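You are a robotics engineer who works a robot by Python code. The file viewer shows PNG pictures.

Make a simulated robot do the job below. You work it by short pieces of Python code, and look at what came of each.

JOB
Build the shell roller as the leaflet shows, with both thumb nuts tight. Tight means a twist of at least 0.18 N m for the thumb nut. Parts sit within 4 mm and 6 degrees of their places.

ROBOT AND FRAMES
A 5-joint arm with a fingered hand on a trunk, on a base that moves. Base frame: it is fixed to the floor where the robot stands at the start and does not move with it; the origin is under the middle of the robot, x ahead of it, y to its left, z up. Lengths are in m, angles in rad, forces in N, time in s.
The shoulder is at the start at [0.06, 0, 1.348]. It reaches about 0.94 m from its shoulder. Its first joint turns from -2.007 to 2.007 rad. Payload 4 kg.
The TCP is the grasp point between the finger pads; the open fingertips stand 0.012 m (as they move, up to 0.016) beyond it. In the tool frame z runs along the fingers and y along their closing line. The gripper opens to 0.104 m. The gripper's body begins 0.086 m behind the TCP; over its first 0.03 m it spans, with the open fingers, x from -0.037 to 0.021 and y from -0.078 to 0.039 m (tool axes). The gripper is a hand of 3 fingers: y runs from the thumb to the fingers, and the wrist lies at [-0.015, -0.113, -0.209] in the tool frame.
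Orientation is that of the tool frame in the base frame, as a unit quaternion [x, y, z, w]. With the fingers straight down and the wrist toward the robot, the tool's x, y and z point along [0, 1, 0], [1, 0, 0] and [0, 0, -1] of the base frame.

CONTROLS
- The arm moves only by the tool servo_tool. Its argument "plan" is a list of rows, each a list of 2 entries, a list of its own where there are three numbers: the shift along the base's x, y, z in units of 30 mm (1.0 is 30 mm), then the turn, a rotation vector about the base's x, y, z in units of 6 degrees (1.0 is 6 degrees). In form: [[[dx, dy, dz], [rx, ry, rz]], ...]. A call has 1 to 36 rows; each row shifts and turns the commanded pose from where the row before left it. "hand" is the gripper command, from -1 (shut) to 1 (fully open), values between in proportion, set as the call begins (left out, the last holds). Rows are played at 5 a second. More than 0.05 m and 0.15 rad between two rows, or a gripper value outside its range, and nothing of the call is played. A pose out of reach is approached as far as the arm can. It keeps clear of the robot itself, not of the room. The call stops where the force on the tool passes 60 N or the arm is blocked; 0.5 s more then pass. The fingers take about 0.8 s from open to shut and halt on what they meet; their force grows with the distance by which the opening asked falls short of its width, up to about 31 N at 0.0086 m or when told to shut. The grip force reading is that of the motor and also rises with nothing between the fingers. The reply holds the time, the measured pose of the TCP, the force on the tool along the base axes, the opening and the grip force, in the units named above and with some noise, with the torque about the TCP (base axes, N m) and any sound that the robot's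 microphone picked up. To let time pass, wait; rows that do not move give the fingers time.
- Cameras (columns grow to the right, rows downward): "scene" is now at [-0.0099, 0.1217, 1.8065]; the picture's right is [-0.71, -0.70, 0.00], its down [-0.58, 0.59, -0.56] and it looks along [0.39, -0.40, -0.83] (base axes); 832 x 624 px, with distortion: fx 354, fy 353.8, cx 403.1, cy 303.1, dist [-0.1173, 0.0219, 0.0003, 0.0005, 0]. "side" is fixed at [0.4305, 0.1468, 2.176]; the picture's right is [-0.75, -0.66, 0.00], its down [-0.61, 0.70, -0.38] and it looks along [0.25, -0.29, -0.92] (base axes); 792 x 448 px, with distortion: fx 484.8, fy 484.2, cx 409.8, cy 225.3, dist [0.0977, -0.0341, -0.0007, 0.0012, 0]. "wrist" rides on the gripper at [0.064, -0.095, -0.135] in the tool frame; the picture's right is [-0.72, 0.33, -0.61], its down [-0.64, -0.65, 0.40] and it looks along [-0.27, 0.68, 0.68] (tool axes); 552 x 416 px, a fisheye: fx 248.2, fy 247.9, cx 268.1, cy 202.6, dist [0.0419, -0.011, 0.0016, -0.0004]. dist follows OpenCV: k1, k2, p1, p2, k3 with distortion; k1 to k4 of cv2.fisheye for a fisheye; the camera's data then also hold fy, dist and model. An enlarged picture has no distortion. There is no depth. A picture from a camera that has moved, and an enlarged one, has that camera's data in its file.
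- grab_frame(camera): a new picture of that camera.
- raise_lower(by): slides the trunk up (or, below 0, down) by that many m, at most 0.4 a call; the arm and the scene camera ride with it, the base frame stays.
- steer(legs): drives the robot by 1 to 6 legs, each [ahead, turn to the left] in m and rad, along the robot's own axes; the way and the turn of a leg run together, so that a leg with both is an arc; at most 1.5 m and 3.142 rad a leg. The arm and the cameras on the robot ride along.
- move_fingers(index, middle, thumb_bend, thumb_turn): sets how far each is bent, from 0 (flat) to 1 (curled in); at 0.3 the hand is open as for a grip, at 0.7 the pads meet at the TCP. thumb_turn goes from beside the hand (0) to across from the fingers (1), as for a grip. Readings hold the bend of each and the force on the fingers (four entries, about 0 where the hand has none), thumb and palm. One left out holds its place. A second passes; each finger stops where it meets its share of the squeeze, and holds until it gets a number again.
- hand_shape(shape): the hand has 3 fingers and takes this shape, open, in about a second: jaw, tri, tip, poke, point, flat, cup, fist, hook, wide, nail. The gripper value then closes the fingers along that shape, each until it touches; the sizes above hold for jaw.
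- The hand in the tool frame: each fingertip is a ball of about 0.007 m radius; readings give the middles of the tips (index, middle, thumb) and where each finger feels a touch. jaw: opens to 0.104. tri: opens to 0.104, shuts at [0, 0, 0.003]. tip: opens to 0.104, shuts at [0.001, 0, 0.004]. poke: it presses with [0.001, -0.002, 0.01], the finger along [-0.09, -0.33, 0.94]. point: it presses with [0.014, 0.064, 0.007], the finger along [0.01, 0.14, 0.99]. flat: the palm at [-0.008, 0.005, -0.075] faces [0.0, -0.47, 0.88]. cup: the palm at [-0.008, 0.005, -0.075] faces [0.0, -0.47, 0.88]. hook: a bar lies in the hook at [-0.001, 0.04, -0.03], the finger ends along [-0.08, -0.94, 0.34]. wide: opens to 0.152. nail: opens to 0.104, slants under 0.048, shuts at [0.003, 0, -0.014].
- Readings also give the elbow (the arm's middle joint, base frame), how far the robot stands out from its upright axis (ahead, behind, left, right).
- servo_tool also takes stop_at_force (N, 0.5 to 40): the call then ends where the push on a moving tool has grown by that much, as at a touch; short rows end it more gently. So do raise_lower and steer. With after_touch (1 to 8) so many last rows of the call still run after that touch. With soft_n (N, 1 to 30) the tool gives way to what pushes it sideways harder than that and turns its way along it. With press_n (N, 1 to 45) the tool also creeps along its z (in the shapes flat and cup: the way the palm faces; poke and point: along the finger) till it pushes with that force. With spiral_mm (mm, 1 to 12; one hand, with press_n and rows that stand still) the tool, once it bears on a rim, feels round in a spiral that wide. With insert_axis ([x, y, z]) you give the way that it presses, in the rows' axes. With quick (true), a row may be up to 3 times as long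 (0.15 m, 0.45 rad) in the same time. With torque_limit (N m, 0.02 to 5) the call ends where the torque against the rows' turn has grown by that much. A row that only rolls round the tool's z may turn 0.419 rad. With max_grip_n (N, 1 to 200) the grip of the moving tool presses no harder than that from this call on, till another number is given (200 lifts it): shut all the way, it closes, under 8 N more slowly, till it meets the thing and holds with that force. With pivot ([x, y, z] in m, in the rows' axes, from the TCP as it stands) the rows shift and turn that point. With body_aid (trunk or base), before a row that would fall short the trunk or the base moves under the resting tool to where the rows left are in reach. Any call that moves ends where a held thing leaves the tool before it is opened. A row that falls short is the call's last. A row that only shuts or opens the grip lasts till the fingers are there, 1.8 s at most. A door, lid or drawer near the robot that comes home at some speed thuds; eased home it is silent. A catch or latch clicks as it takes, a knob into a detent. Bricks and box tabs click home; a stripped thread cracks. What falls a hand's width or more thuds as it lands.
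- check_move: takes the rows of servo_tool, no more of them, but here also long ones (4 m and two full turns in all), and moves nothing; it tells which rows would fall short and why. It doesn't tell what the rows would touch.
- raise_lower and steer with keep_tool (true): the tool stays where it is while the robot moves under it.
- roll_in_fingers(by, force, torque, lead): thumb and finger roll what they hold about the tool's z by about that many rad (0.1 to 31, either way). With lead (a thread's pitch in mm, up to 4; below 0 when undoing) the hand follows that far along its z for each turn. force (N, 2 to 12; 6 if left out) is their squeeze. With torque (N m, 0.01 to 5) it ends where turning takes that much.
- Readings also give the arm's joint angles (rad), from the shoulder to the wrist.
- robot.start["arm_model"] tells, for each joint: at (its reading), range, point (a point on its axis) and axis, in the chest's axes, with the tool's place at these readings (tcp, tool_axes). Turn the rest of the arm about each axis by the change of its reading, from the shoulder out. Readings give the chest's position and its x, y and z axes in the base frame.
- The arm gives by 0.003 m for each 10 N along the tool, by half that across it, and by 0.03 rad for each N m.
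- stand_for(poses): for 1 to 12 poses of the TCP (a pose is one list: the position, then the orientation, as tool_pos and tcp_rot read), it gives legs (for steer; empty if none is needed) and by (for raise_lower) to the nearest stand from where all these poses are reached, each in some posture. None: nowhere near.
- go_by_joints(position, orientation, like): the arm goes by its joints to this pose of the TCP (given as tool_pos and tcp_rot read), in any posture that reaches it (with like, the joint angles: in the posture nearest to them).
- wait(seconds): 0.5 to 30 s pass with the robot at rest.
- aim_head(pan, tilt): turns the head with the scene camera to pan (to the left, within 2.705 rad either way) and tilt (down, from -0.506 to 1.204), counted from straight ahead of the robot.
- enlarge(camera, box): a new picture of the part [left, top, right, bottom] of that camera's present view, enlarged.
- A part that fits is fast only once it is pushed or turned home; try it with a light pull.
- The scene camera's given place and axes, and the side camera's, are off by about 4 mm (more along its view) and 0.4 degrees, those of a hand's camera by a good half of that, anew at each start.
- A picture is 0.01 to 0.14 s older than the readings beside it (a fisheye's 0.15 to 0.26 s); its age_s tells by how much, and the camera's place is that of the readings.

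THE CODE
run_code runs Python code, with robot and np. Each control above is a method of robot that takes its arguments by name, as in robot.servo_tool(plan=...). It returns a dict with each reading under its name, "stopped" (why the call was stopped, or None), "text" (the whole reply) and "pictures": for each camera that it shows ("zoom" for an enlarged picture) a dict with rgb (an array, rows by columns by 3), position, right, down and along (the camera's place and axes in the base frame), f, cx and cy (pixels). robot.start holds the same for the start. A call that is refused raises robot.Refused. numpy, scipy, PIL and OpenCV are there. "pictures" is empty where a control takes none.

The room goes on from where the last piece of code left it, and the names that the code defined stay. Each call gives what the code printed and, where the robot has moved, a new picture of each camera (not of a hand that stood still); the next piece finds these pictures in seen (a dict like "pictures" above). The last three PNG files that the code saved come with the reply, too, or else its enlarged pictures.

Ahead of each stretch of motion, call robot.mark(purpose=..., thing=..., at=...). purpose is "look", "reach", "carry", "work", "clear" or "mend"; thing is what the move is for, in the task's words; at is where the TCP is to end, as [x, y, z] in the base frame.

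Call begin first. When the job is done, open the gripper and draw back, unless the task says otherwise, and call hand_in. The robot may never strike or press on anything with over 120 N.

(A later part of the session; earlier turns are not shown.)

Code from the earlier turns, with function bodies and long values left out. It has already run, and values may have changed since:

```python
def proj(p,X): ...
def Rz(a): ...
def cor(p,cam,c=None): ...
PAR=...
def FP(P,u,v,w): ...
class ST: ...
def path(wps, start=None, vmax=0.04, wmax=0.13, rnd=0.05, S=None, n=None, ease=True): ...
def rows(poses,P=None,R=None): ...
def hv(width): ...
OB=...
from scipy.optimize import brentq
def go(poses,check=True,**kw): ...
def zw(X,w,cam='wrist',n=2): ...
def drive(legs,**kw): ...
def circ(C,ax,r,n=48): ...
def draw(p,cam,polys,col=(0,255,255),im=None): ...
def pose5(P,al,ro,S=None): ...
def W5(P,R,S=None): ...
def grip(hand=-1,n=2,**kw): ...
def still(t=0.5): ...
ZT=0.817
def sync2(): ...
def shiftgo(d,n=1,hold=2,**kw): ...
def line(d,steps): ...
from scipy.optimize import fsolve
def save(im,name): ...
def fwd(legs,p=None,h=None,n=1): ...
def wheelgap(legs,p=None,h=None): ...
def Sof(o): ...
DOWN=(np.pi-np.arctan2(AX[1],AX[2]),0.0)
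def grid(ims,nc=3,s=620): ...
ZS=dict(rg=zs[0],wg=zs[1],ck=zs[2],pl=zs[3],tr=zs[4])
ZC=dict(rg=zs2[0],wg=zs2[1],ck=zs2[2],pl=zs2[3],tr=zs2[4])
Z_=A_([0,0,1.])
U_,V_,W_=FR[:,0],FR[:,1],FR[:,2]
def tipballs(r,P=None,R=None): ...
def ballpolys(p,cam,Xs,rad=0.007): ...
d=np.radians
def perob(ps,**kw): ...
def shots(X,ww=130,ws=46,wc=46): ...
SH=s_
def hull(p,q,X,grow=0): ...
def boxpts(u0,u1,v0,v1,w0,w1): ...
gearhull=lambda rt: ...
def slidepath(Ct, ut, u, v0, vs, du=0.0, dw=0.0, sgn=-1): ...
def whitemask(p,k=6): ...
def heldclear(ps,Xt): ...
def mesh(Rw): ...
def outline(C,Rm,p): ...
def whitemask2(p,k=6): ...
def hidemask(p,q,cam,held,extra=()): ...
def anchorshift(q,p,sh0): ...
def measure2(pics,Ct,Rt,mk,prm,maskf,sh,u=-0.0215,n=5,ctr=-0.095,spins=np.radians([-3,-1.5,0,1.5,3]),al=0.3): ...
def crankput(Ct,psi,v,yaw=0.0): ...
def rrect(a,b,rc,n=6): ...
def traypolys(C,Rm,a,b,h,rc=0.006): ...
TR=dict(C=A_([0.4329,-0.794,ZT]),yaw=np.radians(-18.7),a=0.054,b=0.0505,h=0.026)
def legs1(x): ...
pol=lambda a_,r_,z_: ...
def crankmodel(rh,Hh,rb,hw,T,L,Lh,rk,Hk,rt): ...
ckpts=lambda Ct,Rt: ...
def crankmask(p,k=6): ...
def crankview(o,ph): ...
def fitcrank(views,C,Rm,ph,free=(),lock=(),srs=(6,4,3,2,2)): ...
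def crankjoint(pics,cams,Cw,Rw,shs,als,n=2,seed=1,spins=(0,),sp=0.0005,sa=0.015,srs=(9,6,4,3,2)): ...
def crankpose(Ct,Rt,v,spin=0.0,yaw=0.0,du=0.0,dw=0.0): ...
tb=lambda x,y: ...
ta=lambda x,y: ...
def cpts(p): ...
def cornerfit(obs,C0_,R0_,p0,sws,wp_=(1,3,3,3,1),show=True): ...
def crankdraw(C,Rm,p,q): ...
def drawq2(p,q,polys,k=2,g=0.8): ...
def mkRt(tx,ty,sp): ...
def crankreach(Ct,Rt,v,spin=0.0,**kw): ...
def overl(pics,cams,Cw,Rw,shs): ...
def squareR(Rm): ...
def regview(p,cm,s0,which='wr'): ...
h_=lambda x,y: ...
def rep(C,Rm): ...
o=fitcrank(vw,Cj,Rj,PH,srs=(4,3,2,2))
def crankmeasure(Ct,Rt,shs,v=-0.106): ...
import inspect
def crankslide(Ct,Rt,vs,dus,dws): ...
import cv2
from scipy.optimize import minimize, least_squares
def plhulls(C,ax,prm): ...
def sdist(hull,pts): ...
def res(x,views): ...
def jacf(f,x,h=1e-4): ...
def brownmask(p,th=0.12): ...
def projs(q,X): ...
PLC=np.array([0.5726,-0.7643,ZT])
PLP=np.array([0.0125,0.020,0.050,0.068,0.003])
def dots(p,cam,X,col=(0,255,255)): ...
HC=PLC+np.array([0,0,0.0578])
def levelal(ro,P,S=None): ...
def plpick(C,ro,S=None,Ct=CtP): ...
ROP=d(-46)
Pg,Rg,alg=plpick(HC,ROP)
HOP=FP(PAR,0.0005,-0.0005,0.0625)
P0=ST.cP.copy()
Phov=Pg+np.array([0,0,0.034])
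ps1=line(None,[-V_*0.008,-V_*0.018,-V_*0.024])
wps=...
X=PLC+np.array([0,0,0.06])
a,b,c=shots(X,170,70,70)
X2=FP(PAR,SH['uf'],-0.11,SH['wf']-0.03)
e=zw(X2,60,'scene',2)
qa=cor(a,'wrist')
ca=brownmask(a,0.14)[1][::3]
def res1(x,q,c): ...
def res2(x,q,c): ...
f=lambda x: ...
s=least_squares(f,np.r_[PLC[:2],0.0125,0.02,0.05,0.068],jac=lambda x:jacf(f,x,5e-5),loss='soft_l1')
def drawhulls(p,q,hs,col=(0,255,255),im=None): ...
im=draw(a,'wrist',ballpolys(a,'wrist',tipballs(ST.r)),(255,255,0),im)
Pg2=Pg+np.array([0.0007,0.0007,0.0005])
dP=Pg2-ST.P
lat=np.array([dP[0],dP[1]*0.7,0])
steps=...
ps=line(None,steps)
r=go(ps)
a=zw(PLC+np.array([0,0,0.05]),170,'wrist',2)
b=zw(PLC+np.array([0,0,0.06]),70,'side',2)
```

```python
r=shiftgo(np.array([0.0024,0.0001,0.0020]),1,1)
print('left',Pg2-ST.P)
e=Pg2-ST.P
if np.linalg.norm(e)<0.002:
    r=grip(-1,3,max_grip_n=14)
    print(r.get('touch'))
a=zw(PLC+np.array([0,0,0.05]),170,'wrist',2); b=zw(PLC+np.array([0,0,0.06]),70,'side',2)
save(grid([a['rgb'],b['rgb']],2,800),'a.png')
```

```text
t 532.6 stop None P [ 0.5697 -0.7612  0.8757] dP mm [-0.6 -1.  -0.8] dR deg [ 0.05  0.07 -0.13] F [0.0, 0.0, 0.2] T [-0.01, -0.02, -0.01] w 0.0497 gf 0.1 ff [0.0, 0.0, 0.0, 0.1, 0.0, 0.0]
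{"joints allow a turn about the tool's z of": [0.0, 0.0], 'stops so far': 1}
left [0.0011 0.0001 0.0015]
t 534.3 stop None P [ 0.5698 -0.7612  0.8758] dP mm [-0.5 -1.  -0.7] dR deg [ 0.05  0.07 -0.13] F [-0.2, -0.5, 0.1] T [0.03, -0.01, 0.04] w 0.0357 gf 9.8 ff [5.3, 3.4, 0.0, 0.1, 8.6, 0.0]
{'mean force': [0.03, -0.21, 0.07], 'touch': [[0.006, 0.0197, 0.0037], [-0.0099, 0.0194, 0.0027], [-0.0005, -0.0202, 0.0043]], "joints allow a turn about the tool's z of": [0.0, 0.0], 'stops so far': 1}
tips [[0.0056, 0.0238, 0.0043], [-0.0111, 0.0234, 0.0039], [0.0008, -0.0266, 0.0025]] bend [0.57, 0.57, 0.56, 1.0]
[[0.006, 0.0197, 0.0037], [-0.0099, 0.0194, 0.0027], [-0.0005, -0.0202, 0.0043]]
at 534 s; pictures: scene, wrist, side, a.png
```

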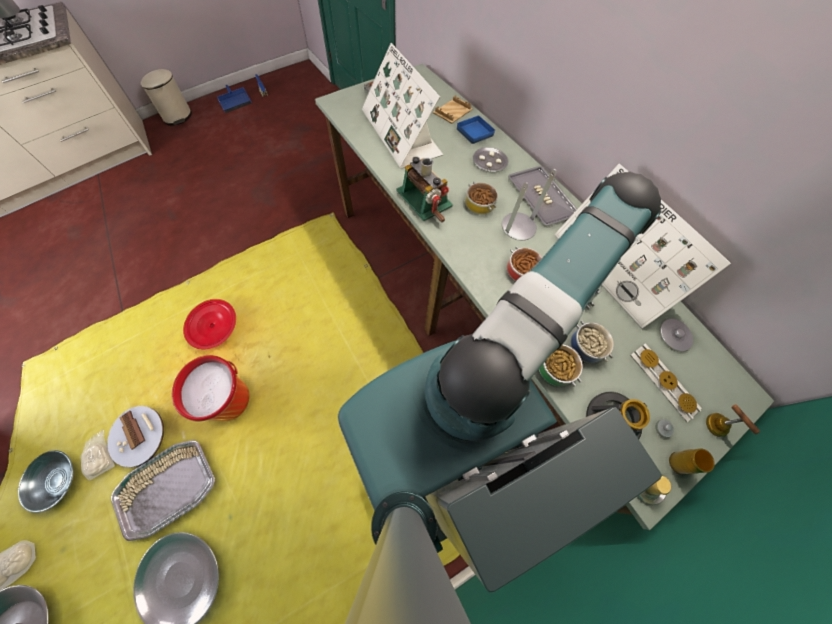

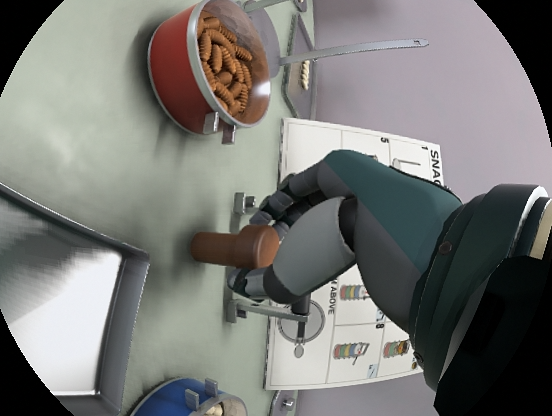

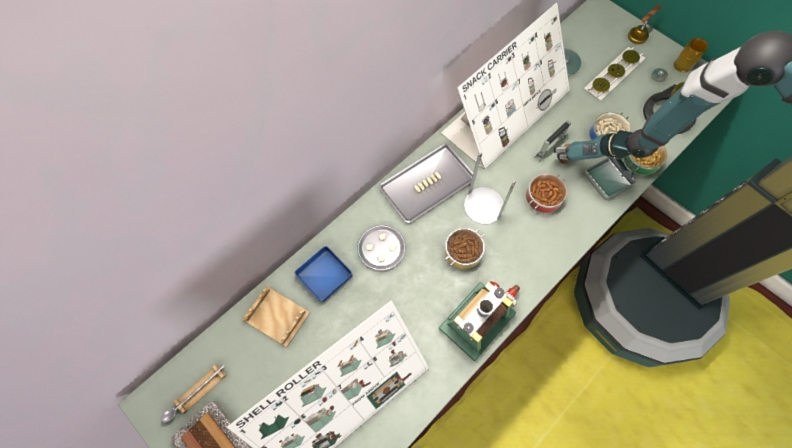

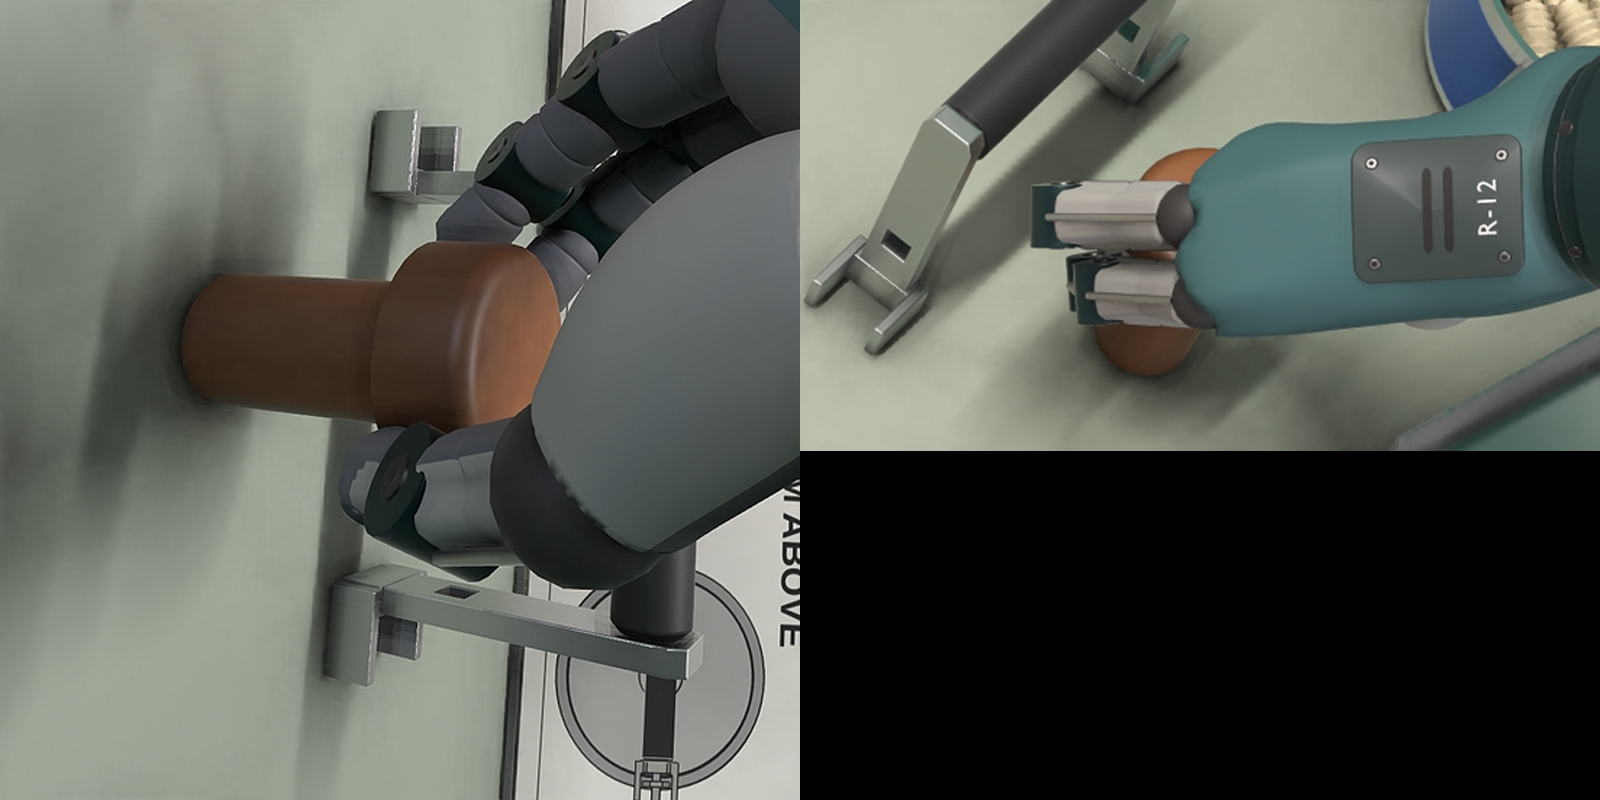

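```python
CtB=ST.R.T@(PLC+np.array([0.0005,0.0005,0.0005])-ST.P); utP=ST.R.T@np.array([0,0,1.0]); print(CtB,utP)
aPL0=a
Rt_=Rz(TR['yaw'])
pw=robot.enlarge(camera='wrist',box=[0,180,230,410])['pictures']['zoom']
polys=traypolys(TR['C'],Rt_,TR['a'],TR['b'],TR['h'])
ims=[pw['rgb'],draw(pw,'wrist',polys),draw(ZS['tr'],'side',polys),ZS['tr']['rgb'],draw(ZC['tr'],'scene',polys),ZC['tr']['rgb']]
save(grid(ims,2,900),'a.png')
```

```text
[0.0272 0.0004 0.0517] [-0.5273 -0.0002 -0.8496]
scaled 0.7407407407407407
at 534 s; pictures: a.png
```

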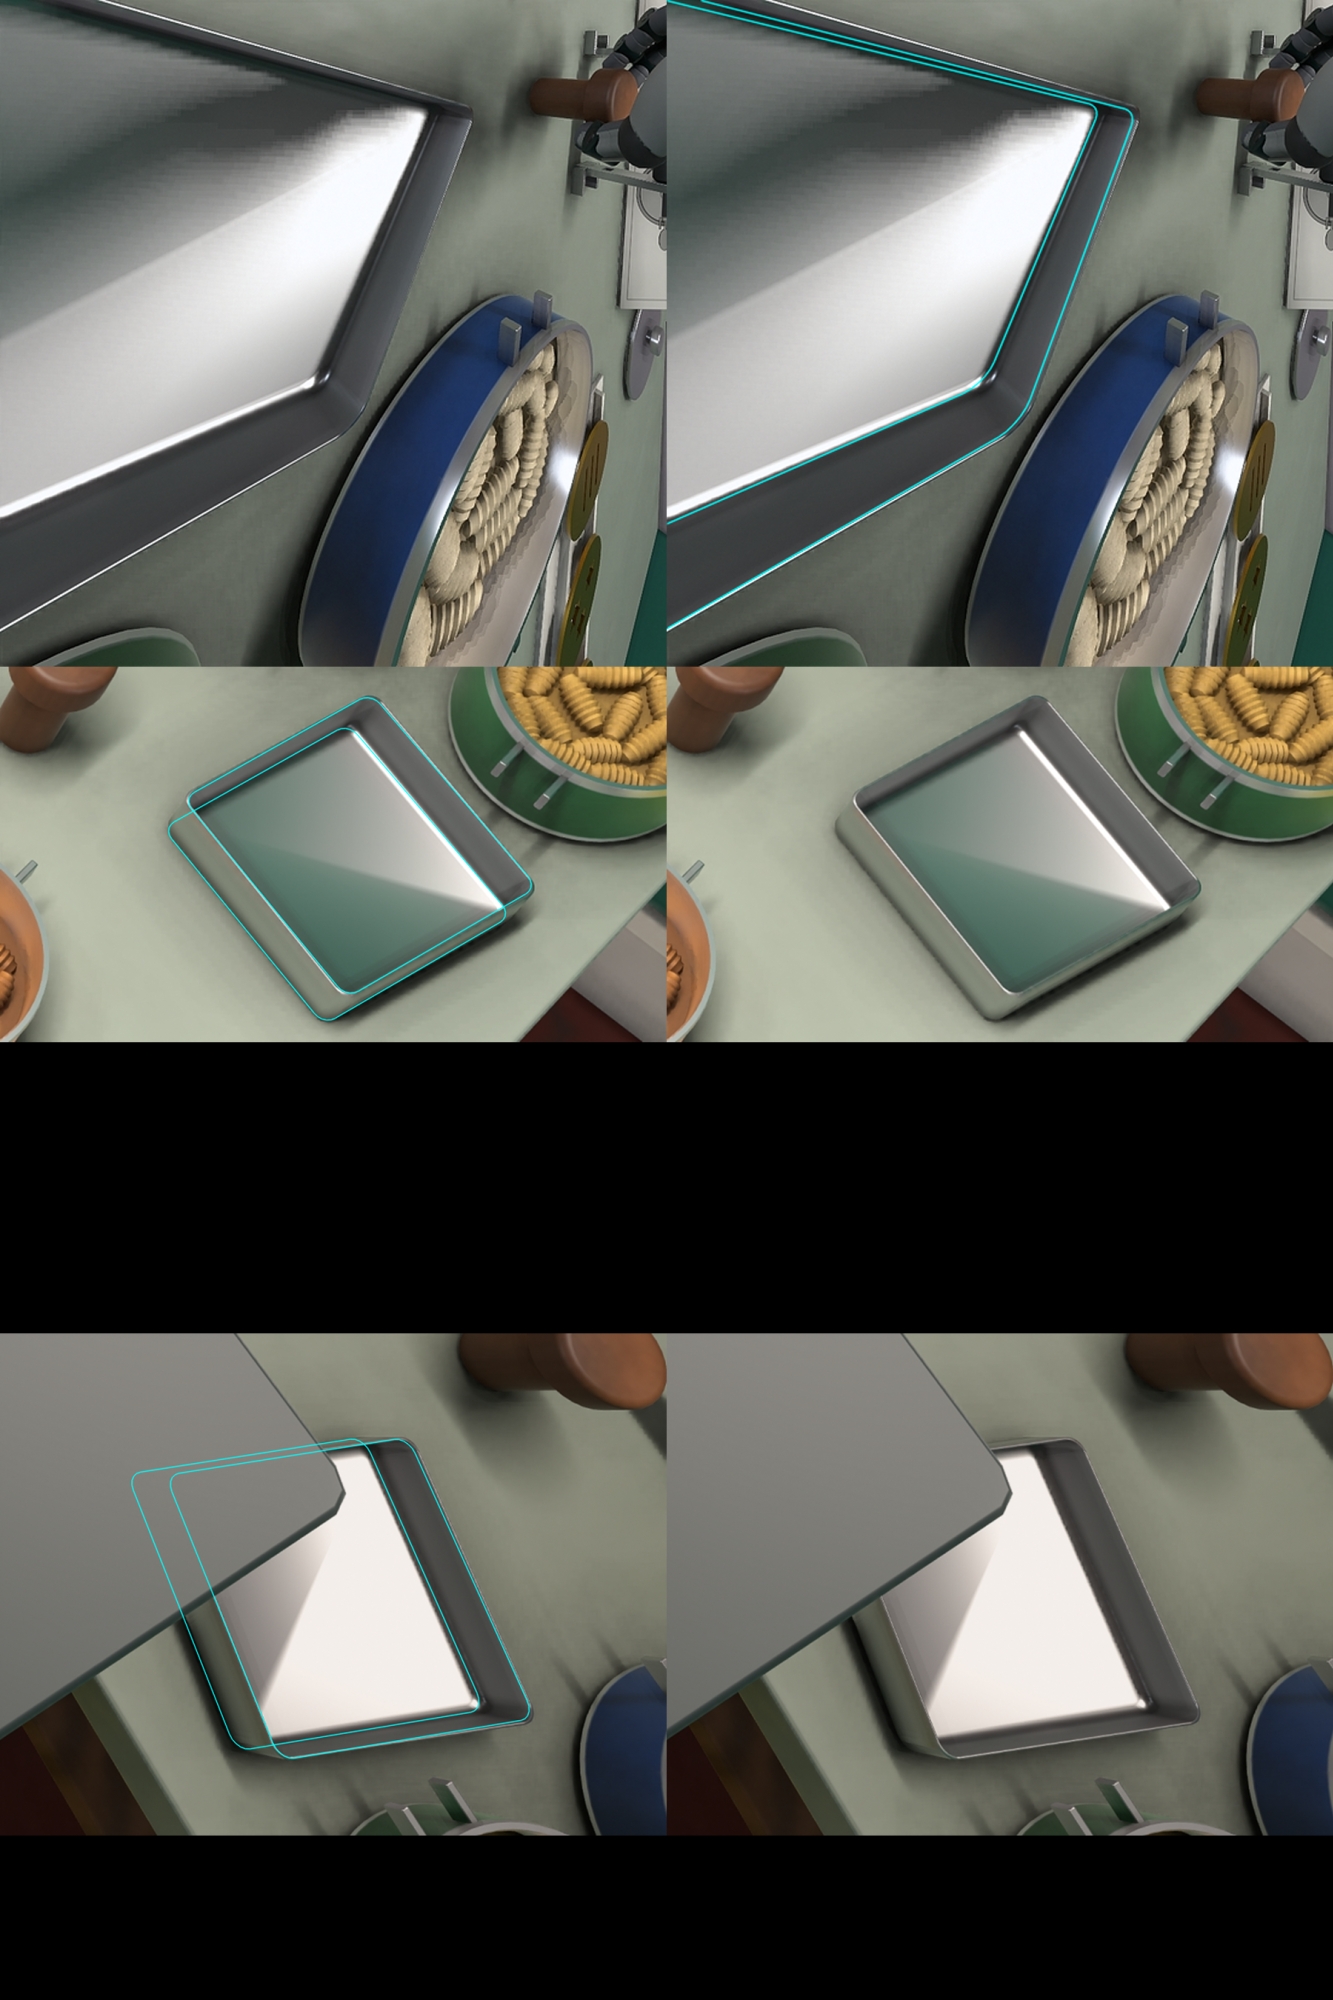

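```python
print(ST.S,np.degrees(ST.h))
for rel in (-95,-100,-105,-110):
    az=ST.h+d(rel); Pq=np.array([ST.S[0]+0.35*np.cos(az),ST.S[1]+0.35*np.sin(az),0.838])
    wps=[(ST.cP+np.array([0,0,0.15]),alg,ROP),(Pq+np.array([0,0,0.15]),*DOWN),(Pq,*DOWN)]
    ps=path(wps)
    print(rel,len(ps),robot.check_move(plan=rows(ps[:36]))['text'][:160].replace('\n',' | '))
o=fwd([[0.193,0.0]]); print(o, Sof(o), wheelgap([[0.193,0.0]]))
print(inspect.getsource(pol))
```

```text
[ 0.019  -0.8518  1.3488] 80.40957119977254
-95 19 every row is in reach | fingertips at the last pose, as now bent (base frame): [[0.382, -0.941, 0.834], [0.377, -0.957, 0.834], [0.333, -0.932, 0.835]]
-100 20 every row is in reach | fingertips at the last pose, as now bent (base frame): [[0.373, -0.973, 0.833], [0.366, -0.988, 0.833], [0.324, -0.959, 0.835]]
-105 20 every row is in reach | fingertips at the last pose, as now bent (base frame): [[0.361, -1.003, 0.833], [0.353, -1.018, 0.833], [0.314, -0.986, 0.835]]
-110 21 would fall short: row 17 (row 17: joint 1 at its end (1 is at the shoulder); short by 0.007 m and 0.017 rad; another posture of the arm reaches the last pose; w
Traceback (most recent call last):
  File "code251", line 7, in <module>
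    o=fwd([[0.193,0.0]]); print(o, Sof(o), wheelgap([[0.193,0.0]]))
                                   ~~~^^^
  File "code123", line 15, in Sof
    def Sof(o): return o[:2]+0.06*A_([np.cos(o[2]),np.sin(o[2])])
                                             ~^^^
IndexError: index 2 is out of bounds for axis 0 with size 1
at 534 s; pictures: scene, wrist, side
```

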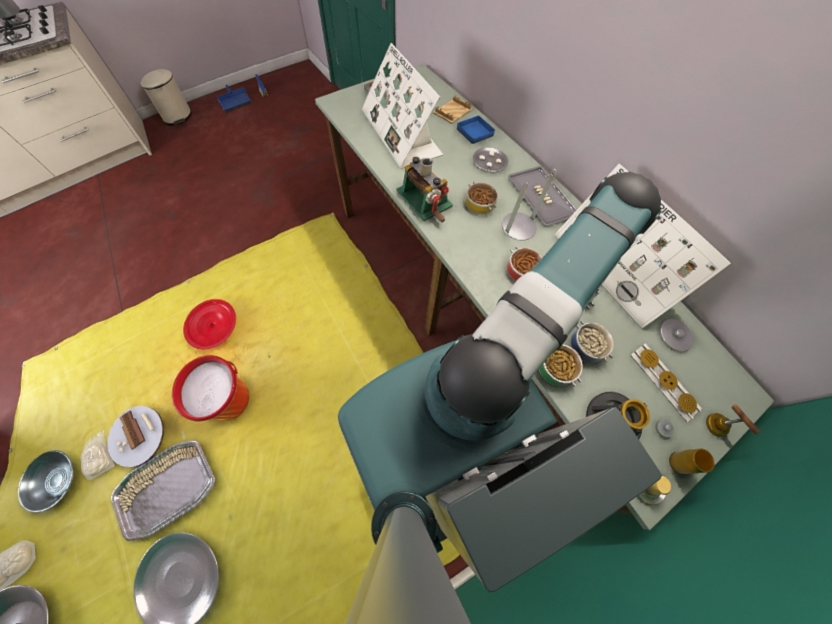

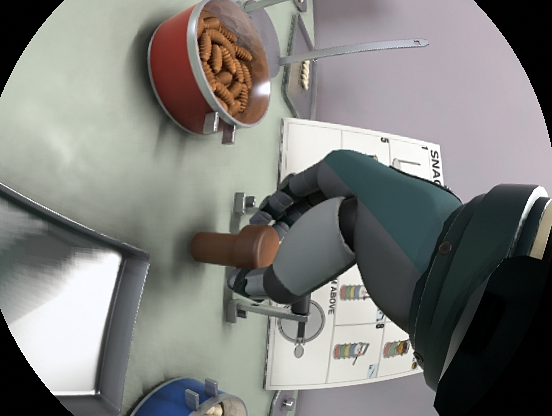

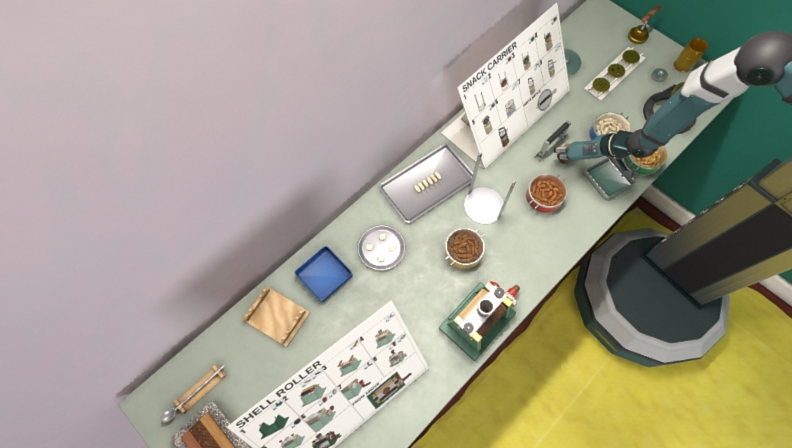

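```python
nT=np.array([-np.sin(TR['yaw']),np.cos(TR['yaw'])])
def Sat(L,turn=0.0):
    o=fwd([[L,turn]])[-1]; return Sof(o)
print(Sat(0.0),ST.S)
offS=ST.S[:2]-Sat(0.0)
Ld=brentq(lambda L:(Sat(L)+offS-TR['C'][:2])@nT,0.1,0.3); print('L',Ld,Sat(Ld)+offS,wheelgap([[Ld,0.0]]))
hd=np.array([np.cos(ST.h),np.sin(ST.h),0])
Ppre=np.array([0.4609,-0.1821,1.088])-hd*(Ld+0.025); print(Ppre)
P0=ST.cP.copy()
wps=[(P0+np.array([-0.002,0,0.06]),alg,ROP),(np.array([0.535,-0.68,1.04]),alg,ROP),(Ppre,alg,ROP)]
ps=path(wps,vmax=0.035)
print(len(ps)); perob(ps,half=0.025,skip=('plunger',))
XtP=np.vstack([CtB+utP*h_+0.0125*np.array([np.cos(t)*np.cross(utP,[0,1,0])+np.sin(t)*np.array([0,1.,0]) for t in np.linspace(0,6.28,10)]) for h_ in (0,0.025,0.05)])
OBp=OB.pop('plunger')
print(heldclear(ps,XtP))
for p,R in ps: print(np.round(p,3))
```

```text
[ 0.019  -0.8518] [ 0.019  -0.8518  1.3488]
L 0.1898831780708227 [ 0.0506 -0.6646] (array([0.181]), array([0.181]))
[ 0.4251 -0.394   1.088 ]
18
[(0.015, 'handle', 'f2t', 0), (0.038, 'pots', 'f1', 0), (0.055, 'table', 'f1t', 0), (0.061, 'tray', 'thumb', 0), (0.092, 'rods', 'f2', 9), (0.141, 'snack', 'f2t', 0), (0.159, 'nuts', 'f1', 17), (0.167, 'frame', 'f1', 17), (0.168, 'wgear', 'f1t', 17), (0.169, 'crank', 'f1t', 17)]
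held [(0.042, 'handle', 1), (0.061, 'pots', 3), (0.062, 'tray', 1), (0.123, 'rods', 11), (0.142, 'snack', 0), (0.143, 'crank', 17), (0.147, 'nuts', 17)]
None
[ 0.57  -0.76   0.888]
[ 0.569 -0.758  0.911]
[ 0.564 -0.75   0.941]
[ 0.558 -0.736  0.968]
[ 0.55  -0.717  0.992]
[ 0.542 -0.698  1.015]
[ 0.533 -0.674  1.033]
[ 0.522 -0.647  1.045]
[ 0.511 -0.618  1.05 ]
[ 0.5   -0.589  1.055]
[ 0.489 -0.56   1.06 ]
[ 0.478 -0.531  1.065]
[ 0.467 -0.502  1.07 ]
[ 0.456 -0.474  1.075]
[ 0.445 -0.445  1.08 ]
[ 0.435 -0.419  1.084]
[ 0.428 -0.401  1.087]
[ 0.425 -0.394  1.088]
at 534 s; pictures: none, as the robot has not moved
```

```python
robot.mark(purpose='carry',thing='plunger',at=[0.4609,-0.1821,1.002])
r=go(ps)
print(r.get('touch'),r['stopped'])
if r['stopped'] is None and r.get('touch') is not None and len(r.get('touch'))==3:
    r=drive([[float(Ld),0.0]])
    r=still(); sync2()
    print(ST.S,np.degrees(ST.h),ST.P,(ST.S[:2]-TR['C'][:2])@nT, r.get('touch'))
```

```text
t 538.3 stop None P [ 0.4235 -0.3942  1.0899] dP mm [-1.6 -0.2  1.9] dR deg [-0.27  0.11  0.27] F [-0.1, 0.0, -0.9] T [-0.01, -0.01, -0.01] w 0.0352 gf 9.6 ff [5.5, 3.5, 0.1, 0.0, 8.8, 0.0]
{'touch': [[0.0051, 0.0204, 0.0043], [-0.0102, 0.02, 0.0033], [-0.0013, -0.0206, 0.003]], "joints allow a turn about the tool's z of": [0.0, 0.0], 'stops so far': 1}
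[[0.0051, 0.0204, 0.0043], [-0.0102, 0.02, 0.0033], [-0.0013, -0.0206, 0.003]] None
t 540.1 stop None P [ 0.4516 -0.2044  1.0869] dP mm [0. 0. 0.] dR deg [0. 0. 0.] F [0.0, 0.5, -0.8] T [0.0, -0.01, 0.01] w 0.0352 gf 9.8 ff [5.5, 3.4, 0.1, 0.0, 8.8, 0.0]
{'touch': [[0.0049, 0.02, 0.0043], [-0.0095, 0.0196, 0.0022], [-0.0016, -0.0204, 0.003]], 'stops so far': 1}
base [ 0.0399 -0.7277  1.41  ] chest [ 0.0401 -0.7251  1.3497] head 80.75 deg S [ 0.0497 -0.6659  1.3477] q [ 0.531  0.764  0.     1.883  0.    -0.328 -0.806]
[ 0.05   -0.6677  1.3479] 80.74113078258833 [ 0.452  -0.206   1.0899] -0.003127939351002139 [[0.0041, 0.0206, 0.0037], [-0.0097, 0.0203, 0.0037], [-0.0012, -0.0214, 0.0025]]
at 541 s; pictures: scene, wrist, side
```

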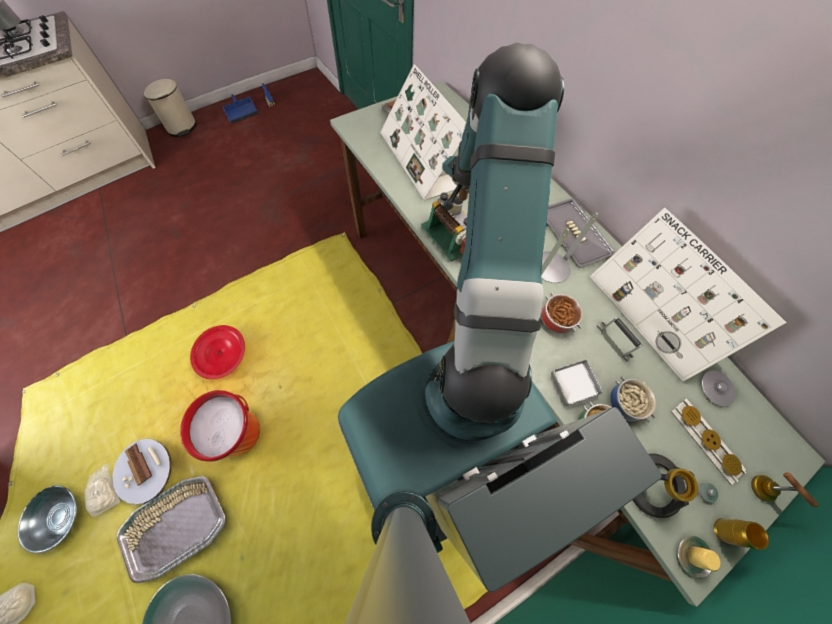

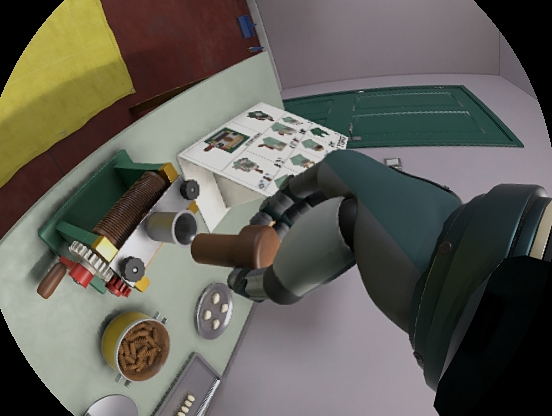

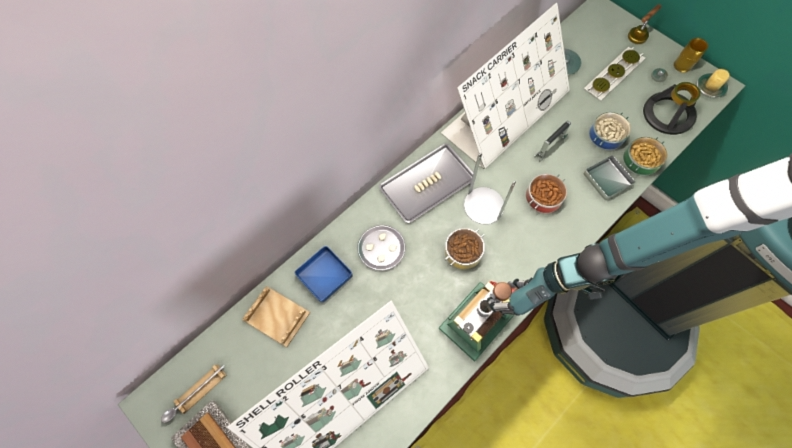

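```python
Bp=ST.P+ST.R@CtB; ax=ST.R@utP; print(Bp,ax)
Xm=(Bp+HOP)/2
a=zw(Xm+np.array([0,0,0.01]),170,'wrist',3); b=zw(Xm+np.array([0,0,0.01]),62,'side',3)
def hoprings(C): return [circ(C,Z_,0.020,64),circ(C,Z_,0.017,64),circ(C-Z_*0.048,Z_,0.017,64)]
ims=[]
for p,cam in ((a,'wrist'),(b,'side')):
    q=cor(p,cam); im=drawhulls(p,q,plhulls(Bp,ax,PLP)); im=drawhulls(p,q,hoprings(HOP),(255,255,0),im); ims+= [p['rgb'],im]
save(grid(ims,2,950),'a.png')
```

```text
[ 0.4562 -0.206   1.0316] [0.0001 0.0026 1.    ]
at 541 s; pictures: a.png
```

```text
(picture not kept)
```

```python
b2=zw(Bp+ax*0.06,60,'side',3)
def maskat(p,cam,X,th=0.14):
    im=cv2.GaussianBlur(p['rgb'].astype(np.float32),(0,0),1.0); r_,g_,b_=im[...,0],im[...,1],im[...,2]
    m=((r_-g_)>th*r_)&(r_>15)&((r_-g_)<0.5*r_)
    m=cv2.morphologyEx(m.astype(np.uint8),cv2.MORPH_OPEN,np.ones((5,5),np.uint8))
    n,l,st,ce=cv2.connectedComponentsWithStats(m); u,v=proj(cor(p,cam),X); k=l[int(v),int(u)]
    m=(l==k).astype(np.uint8); cs,_=cv2.findContours(m,cv2.RETR_EXTERNAL,cv2.CHAIN_APPROX_NONE); return max(cs,key=len)[:,0,:].astype(float)
PLP=np.array([0.0125,0.0202,0.050,0.0685,0.003])
ca=maskat(a,'wrist',Bp+ax*0.02)[::2]; cb=maskat(b2,'side',Bp+ax*0.066)[::2]
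sA=a['rgb'].shape[1]/950
ca=ca[~((ca[:,0]>695*sA)&(ca[:,1]>560*sA))&~((ca[:,0]>880*sA)&(ca[:,1]>430*sA))]
def resP(x,views):
    axx=np.array([x[3],x[4],1.0]); axx/=np.linalg.norm(axx); C=x[:3]-axx*0.058
    b_,h_=plhulls(C,axx,PLP); out=[]
    for q,c,w in views: out.append(w*np.minimum(sdist(projs(q,b_),c),sdist(projs(q,h_),c)))
    return np.concatenate(out)
vw=[(cor(a,'wrist'),ca,1.0),(cor(b2,'side'),cb,0.6)]
x0=np.r_[Bp+ax*0.058,0,0]
for vv in (vw,vw[:1]):
    f=lambda x:resP(x,vv)
    s=least_squares(f,x0,jac=lambda x:jacf(f,x,5e-5),loss='soft_l1',f_scale=1.0)
    s=least_squares(f,s.x,jac=lambda x:jacf(f,x,5e-5),loss='cauchy',f_scale=1.0)
    axx=np.array([s.x[3],s.x[4],1.0]); axx/=np.linalg.norm(axx); Bq=s.x[:3]-axx*0.058
    print('head d',s.x[:3]-x0[:3],'bottom d',Bq-Bp,'tilt',np.degrees(s.x[3:]),np.median(np.abs(s.fun)))
    if vv is vw: Bfit,axfit=Bq,axx
ims=[]
for (p,cam),(q,c,w) in zip(((a,'wrist'),(b2,'side')),vw):
    im=drawhulls(p,q,plhulls(Bfit,axfit,PLP))
    for x,y in c[::2]: cv2.circle(im,(int(x),int(y)),1,(255,255,0),-1)
    x0_,y0_=c.min(0).astype(int)-40; x1_,y1_=c.max(0).astype(int)+40
    ims.append(im[max(y0_,0):y1_,max(x0_,0):x1_])
save(grid(ims,2,900),'a.png')
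```

```text
head d [-0.0021  0.0003  0.0063] bottom d [-0.006  -0.0054  0.0068] tilt [3.8745 5.8119] 1.3945601557097664
head d [ 0.0143  0.0134 -0.0056] bottom d [-0.0056 -0.0062  0.0016] tilt [22.4466 22.2205] 2.0097398818938954
at 541 s; pictures: a.png
```

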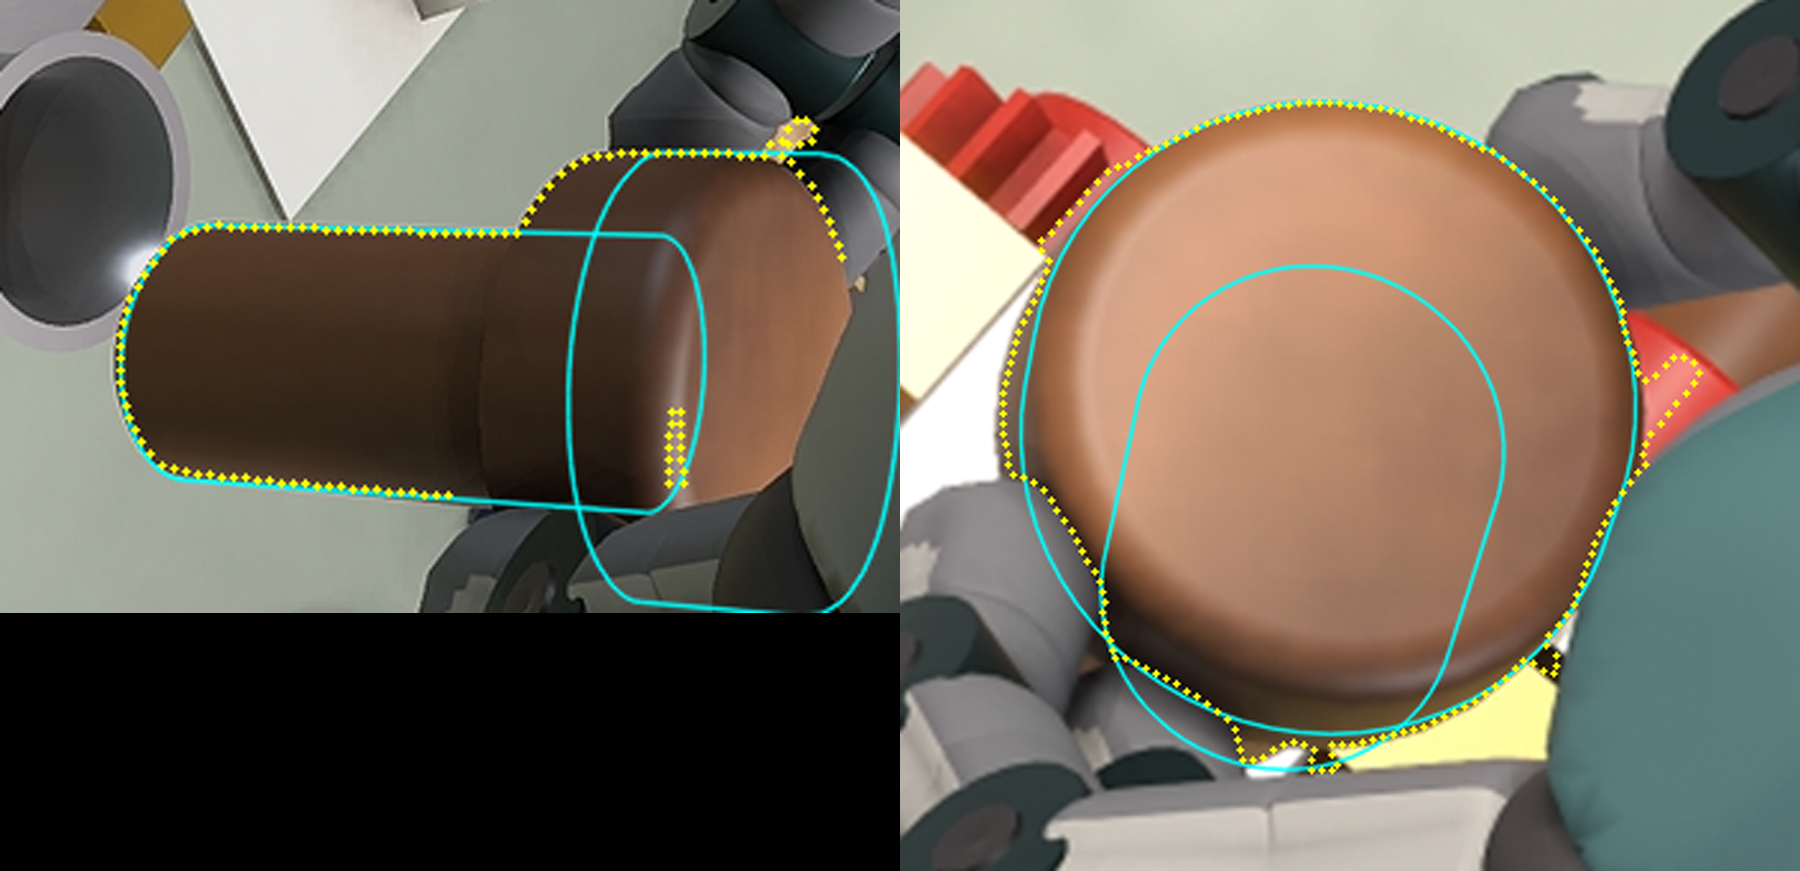

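```python
def near(q,c,C,axx,tol):
    b_,h_=plhulls(C,axx,PLP); dd=np.minimum(sdist(projs(q,b_),c),sdist(projs(q,h_),c)); return c[np.abs(dd)<tol]
def fitpl(views,C0,ax0,it=3):
    x0=np.r_[C0+ax0*0.058,ax0[0],ax0[1]]; x=x0.copy(); sc=np.array([0.001,0.001,0.001,0.02,0.02])
    for k,tol in enumerate((12,6,4)[:it]):
        axx=np.array([x[3],x[4],1.0]); axx/=np.linalg.norm(axx); C=x[:3]-axx*0.058
        vv=[(q,near(q,c,C,axx,tol*(1 if w==1 else 2.2)),w) for q,c,w in views]
        f=lambda y:np.r_[resP(x0+y*sc,vv),y*0.5]
        s=least_squares(f,(x-x0)/sc,jac=lambda y:jacf(f,y,0.1),loss='soft_l1'); x=x0+s.x*sc
    axx=np.array([x[3],x[4],1.0]); axx/=np.linalg.norm(axx); C=x[:3]-axx*0.058
    print('head d',np.round((x[:3]-x0[:3])*1000,1),'bottom d',np.round((C-C0)*1000,1),'tilt',np.round(np.degrees(x[3:]),1),'med',np.median(np.abs(s.fun)).round(2),[len(v[1]) for v in vv])
    return C,axx,vv
c0=maskat(aPL0,'wrist',PLC+np.array([0,0,0.02]))[::2]
_=fitpl([(cor(aPL0,'wrist'),c0,1.0)],PLC+0.0005,Z_*1.0)
_=fitpl(vw[:1],Bp,ax)
Bfit,axfit,vv=fitpl(vw,Bp,ax)
ims=[]
for (p,cam),(q,c,w) in zip(((a,'wrist'),(b2,'side')),vv):
    im=drawhulls(p,q,plhulls(Bfit,axfit,PLP))
    for x,y in c[::2]: cv2.circle(im,(int(x),int(y)),1,(255,255,0),-1)
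    x0_,y0_=c.min(0).astype(int)-40; x1_,y1_=c.max(0).astype(int)+40
    ims.append(im[max(y0_,0):y1_,max(x0_,0):x1_])
save(grid(ims,2,900),'a.png')
```

```text
head d [2.4 1.3 0.5] bottom d [2.4 0.5 0.5] tilt [-0.   0.8] med 0.5 [249]
head d [-2.5 -0.5  0.6] bottom d [ 0.7 -1.   0.7] tilt [-3.2  0.6] med 0.52 [211]
head d [-2.1 -0.9  1. ] bottom d [ 0.1 -1.   1.1] tilt [-2.2  0.2] med 1.27 [209, 283]
at 541 s; pictures: a.png
```

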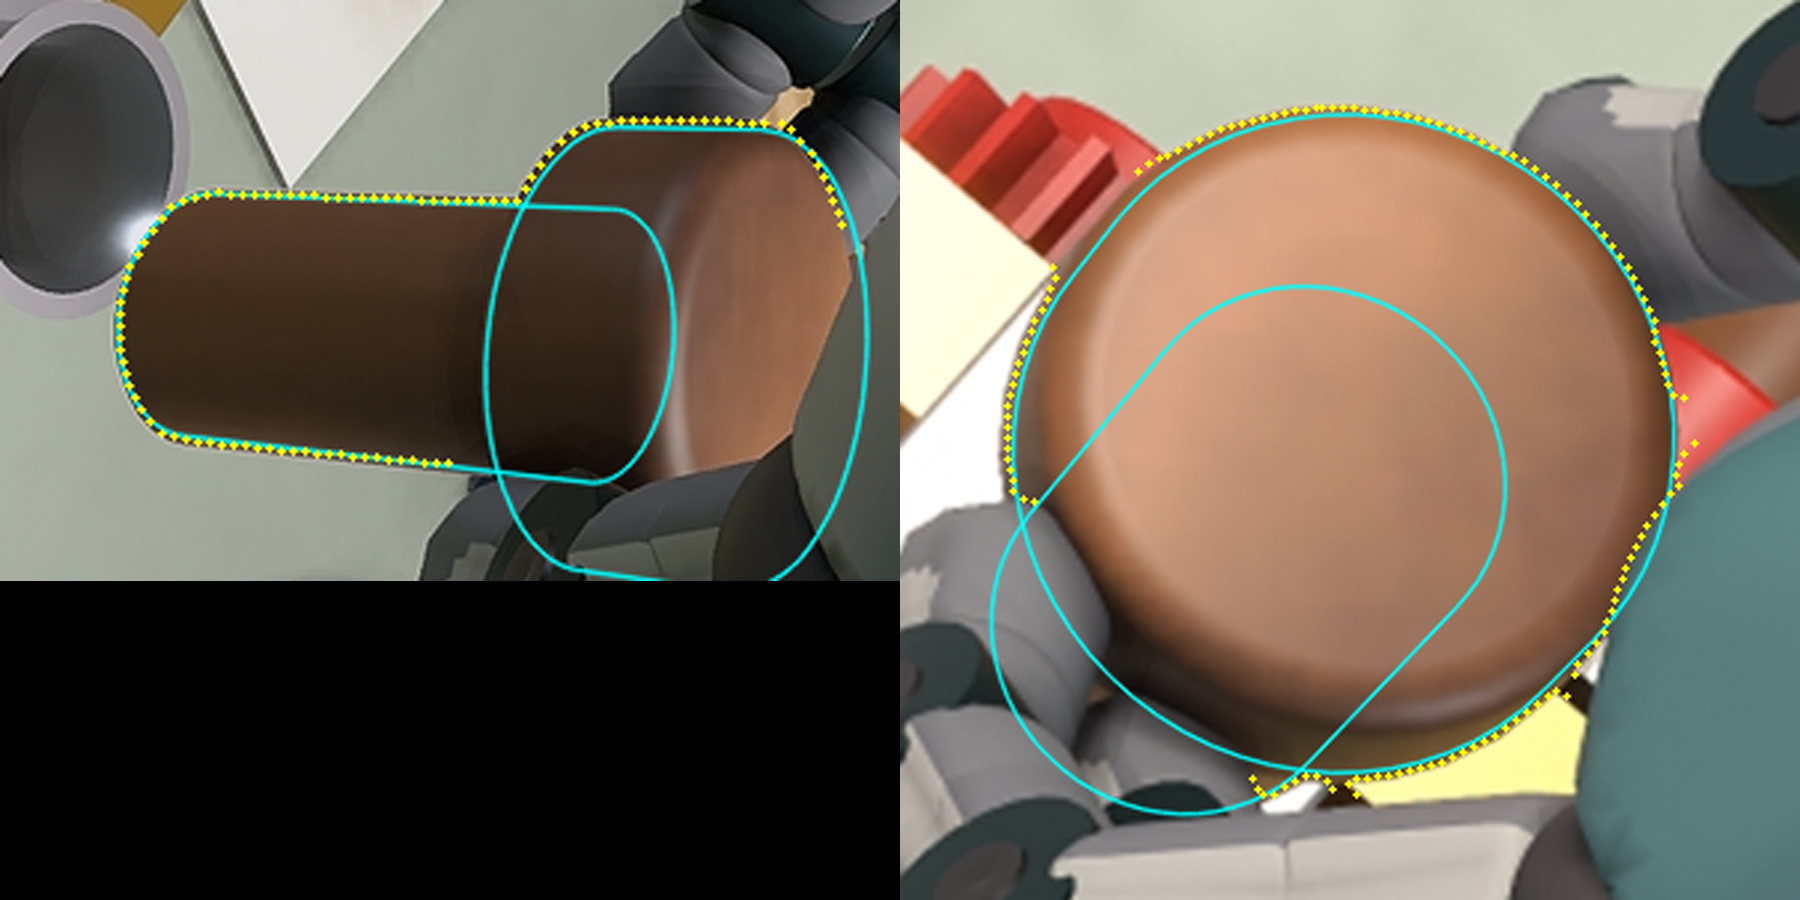

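```python
axf=np.array([np.tan(d(-2.6)),np.tan(d(0.2)),1.0]); axf/=np.linalg.norm(axf)
Hd=Bfit+axfit*0.058; Bf=Hd-axf*0.058
CtB2=ST.R.T@(Bf-ST.P); utP2=ST.R.T@axf
def plput(B,Ct,ut):
    def f(x):
        P=x[:3]; R=pose5(P,x[3],x[4]); return np.r_[P+R@Ct-B,(R@ut)[:2]]
    x=fsolve(f,np.r_[ST.P,W5(ST.P,ST.R)[1:]]); return x[:3],pose5(x[:3],x[3],x[4]),x[3],x[4]
Pd,Rd,al_,ro_=plput(HOP+np.array([0,0,0.006]),CtB2,utP2); print(Pd,np.degrees([al_,ro_]),np.degrees(W5(ST.P,ST.R)[1:]))
off=ST.cP-ST.P; print('off',off)
ps=path([(Pd+off+np.array([0,0,0.016]),al_,ro_),(Pd+off,al_,ro_)],vmax=0.014,rnd=0.012)
for p,R in ps: print(np.round(p,4))
perob(ps,half=0.026)
r=go(ps); r=still()
Bp=ST.P+ST.R@CtB2; ax=ST.R@utP2; print('foot - mouth',Bp-HOP,'tilt',np.degrees(ax[:2]))
a=zw(Bp+np.array([0,0,0.015]),150,'wrist',3); b2=zw(Bp+ax*0.04,60,'side',3); c=zw(Bp+ax*0.01,60,'scene',3)
ims=[]
for p,cam in ((a,'wrist'),(b2,'side'),(c,'scene')):
    q=cor(p,cam); im=drawhulls(p,q,plhulls(Bp,ax,PLP)); im=drawhulls(p,q,hoprings(HOP),(255,255,0),im); ims+= [im]
save(grid(ims+[a['rgb']],2,950),'a.png')
```

```text
[ 0.4624 -0.1815  1.0558] [134.3105 -43.0264] [132.8481 -46.125 ]
off [-0.0004  0.0001 -0.0004]
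[ 0.4527 -0.2033  1.0876]
[ 0.455  -0.1979  1.0836]
[ 0.4581 -0.1906  1.0782]
[ 0.4607 -0.1843  1.0716]
[ 0.4618 -0.1817  1.0635]
[ 0.4619 -0.1814  1.0578]
[ 0.4619 -0.1814  1.0554]
[(0.048, 'hopper', 'f1t', 6), (0.086, 'nuts', 'thumb', 6), (0.087, 'frame', 'f1t', 6), (0.095, 'caps', 'f1t', 6), (0.113, 'wgear', 'thumb', 6), (0.122, 'rgear', 'thumb', 6), (0.134, 'crank', 'thumb', 6), (0.134, 'shafts', 'thumb', 6), (0.161, 'leaflet', 'f2', 6), (0.22, 'pots', 'thumb', 6)]
t 542.3 stop None P [ 0.462  -0.182   1.0548] dP mm [ 0.1 -0.6 -0.6] dR deg [-0.06 -0.13  0.1 ] F [0.0, -0.2, -0.4] T [0.0, -0.01, 0.03] w 0.0352 gf 9.5 ff [5.5, 3.6, 0.1, 0.0, 8.8, 0.0]
{'touch': [[0.0044, 0.0199, 0.0042], [-0.0103, 0.0195, 0.0037], [-0.001, -0.0211, 0.0037]], "joints allow a turn about the tool's z of": [0.0, 0.0], 'stops so far': 1}
foot - mouth [-0.0004 -0.0006  0.0052] tilt [-0.1317  0.0627]
at 543 s; pictures: scene, wrist, side, a.png
```

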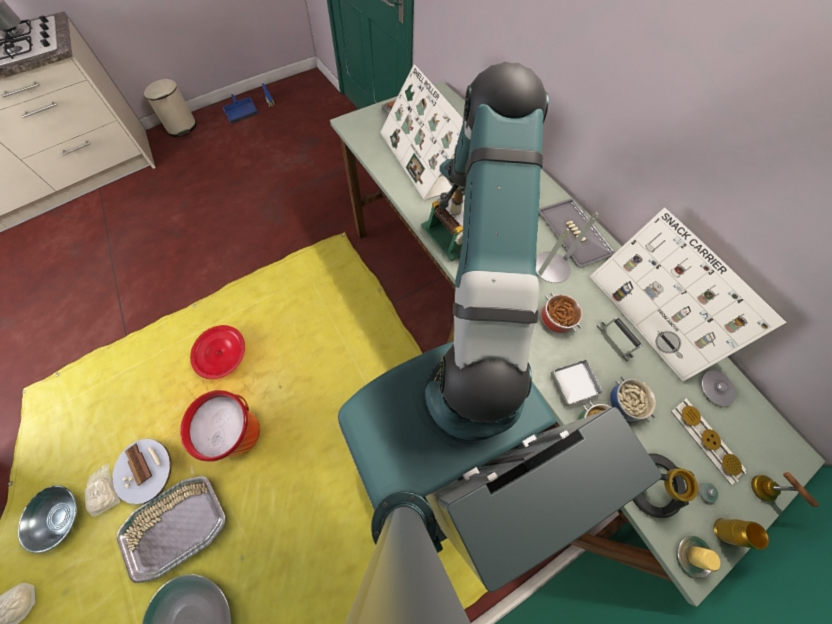

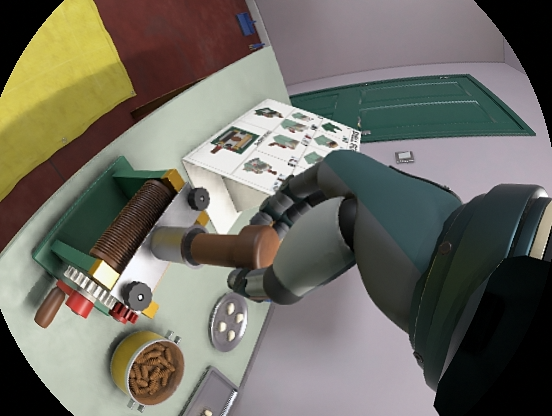

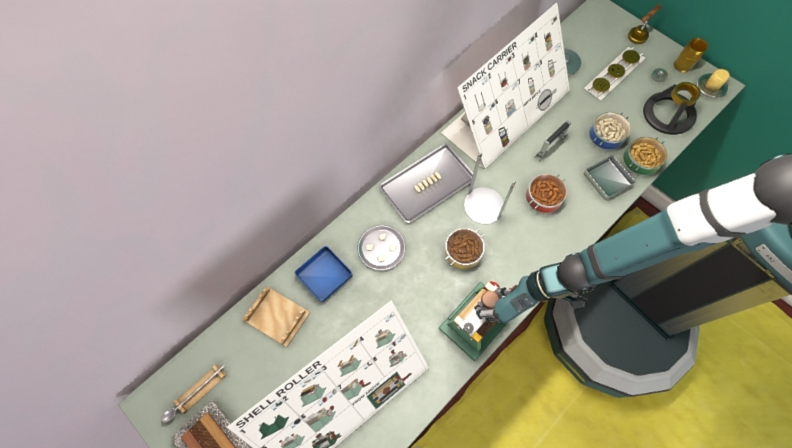

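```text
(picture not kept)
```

```python
steps=[np.array([0.0,0.0008,-0.004])]+[np.array([0,0,-0.005])]*9+[np.array([0,0,-0.003])]+[np.array([0,0,-0.0015])]*5
ps=line(None,steps)
r=go(ps,stop_at_force=2.5)
Bp=ST.P+ST.R@CtB2; ax=ST.R@utP2; print('foot - mouth',Bp-HOP,'tilt',np.degrees(ax[:2]))
a=zw(HOP,150,'wrist',2); b2=zw(HOP,60,'side',2); c=zw(HOP,60,'scene',2)
save(grid([a['rgb'],b2['rgb'],c['rgb']],2,950),'a.png')
```

```text
t 546.3 stop stopped in row 15: the force on the tool changed by as much as was asked; the commanded pose now lies on the row's line, as far along as the tool got P [ 0.4618 -0.1812  1.0019] dP mm [-0.1 -0.6  6. ] dR deg [-0.07 -0.14  0.05] F [-0.5, 0.6, -0.1] T [0.0, 0.01, 0.03] w 0.0349 gf 10.2 ff [5.0, 3.6, 0.1, 0.0, 8.2, 0.1]
{'touch': [[0.0052, 0.0186, 0.0037], [-0.0095, 0.0193, 0.0031], [-0.0009, -0.021, 0.0036]], "joints allow a turn about the tool's z of": [0.0, 0.0], 'stops so far': 1, 'stopped in row 15': "the force on the tool changed by as much as was asked; the commanded pose now lies on the row's line, as far along as the tool got"}
foot - mouth [-0.0004  0.0003 -0.0479] tilt [-0.1317  0.0627]
at 546 s; pictures: scene, wrist, side, a.png
```

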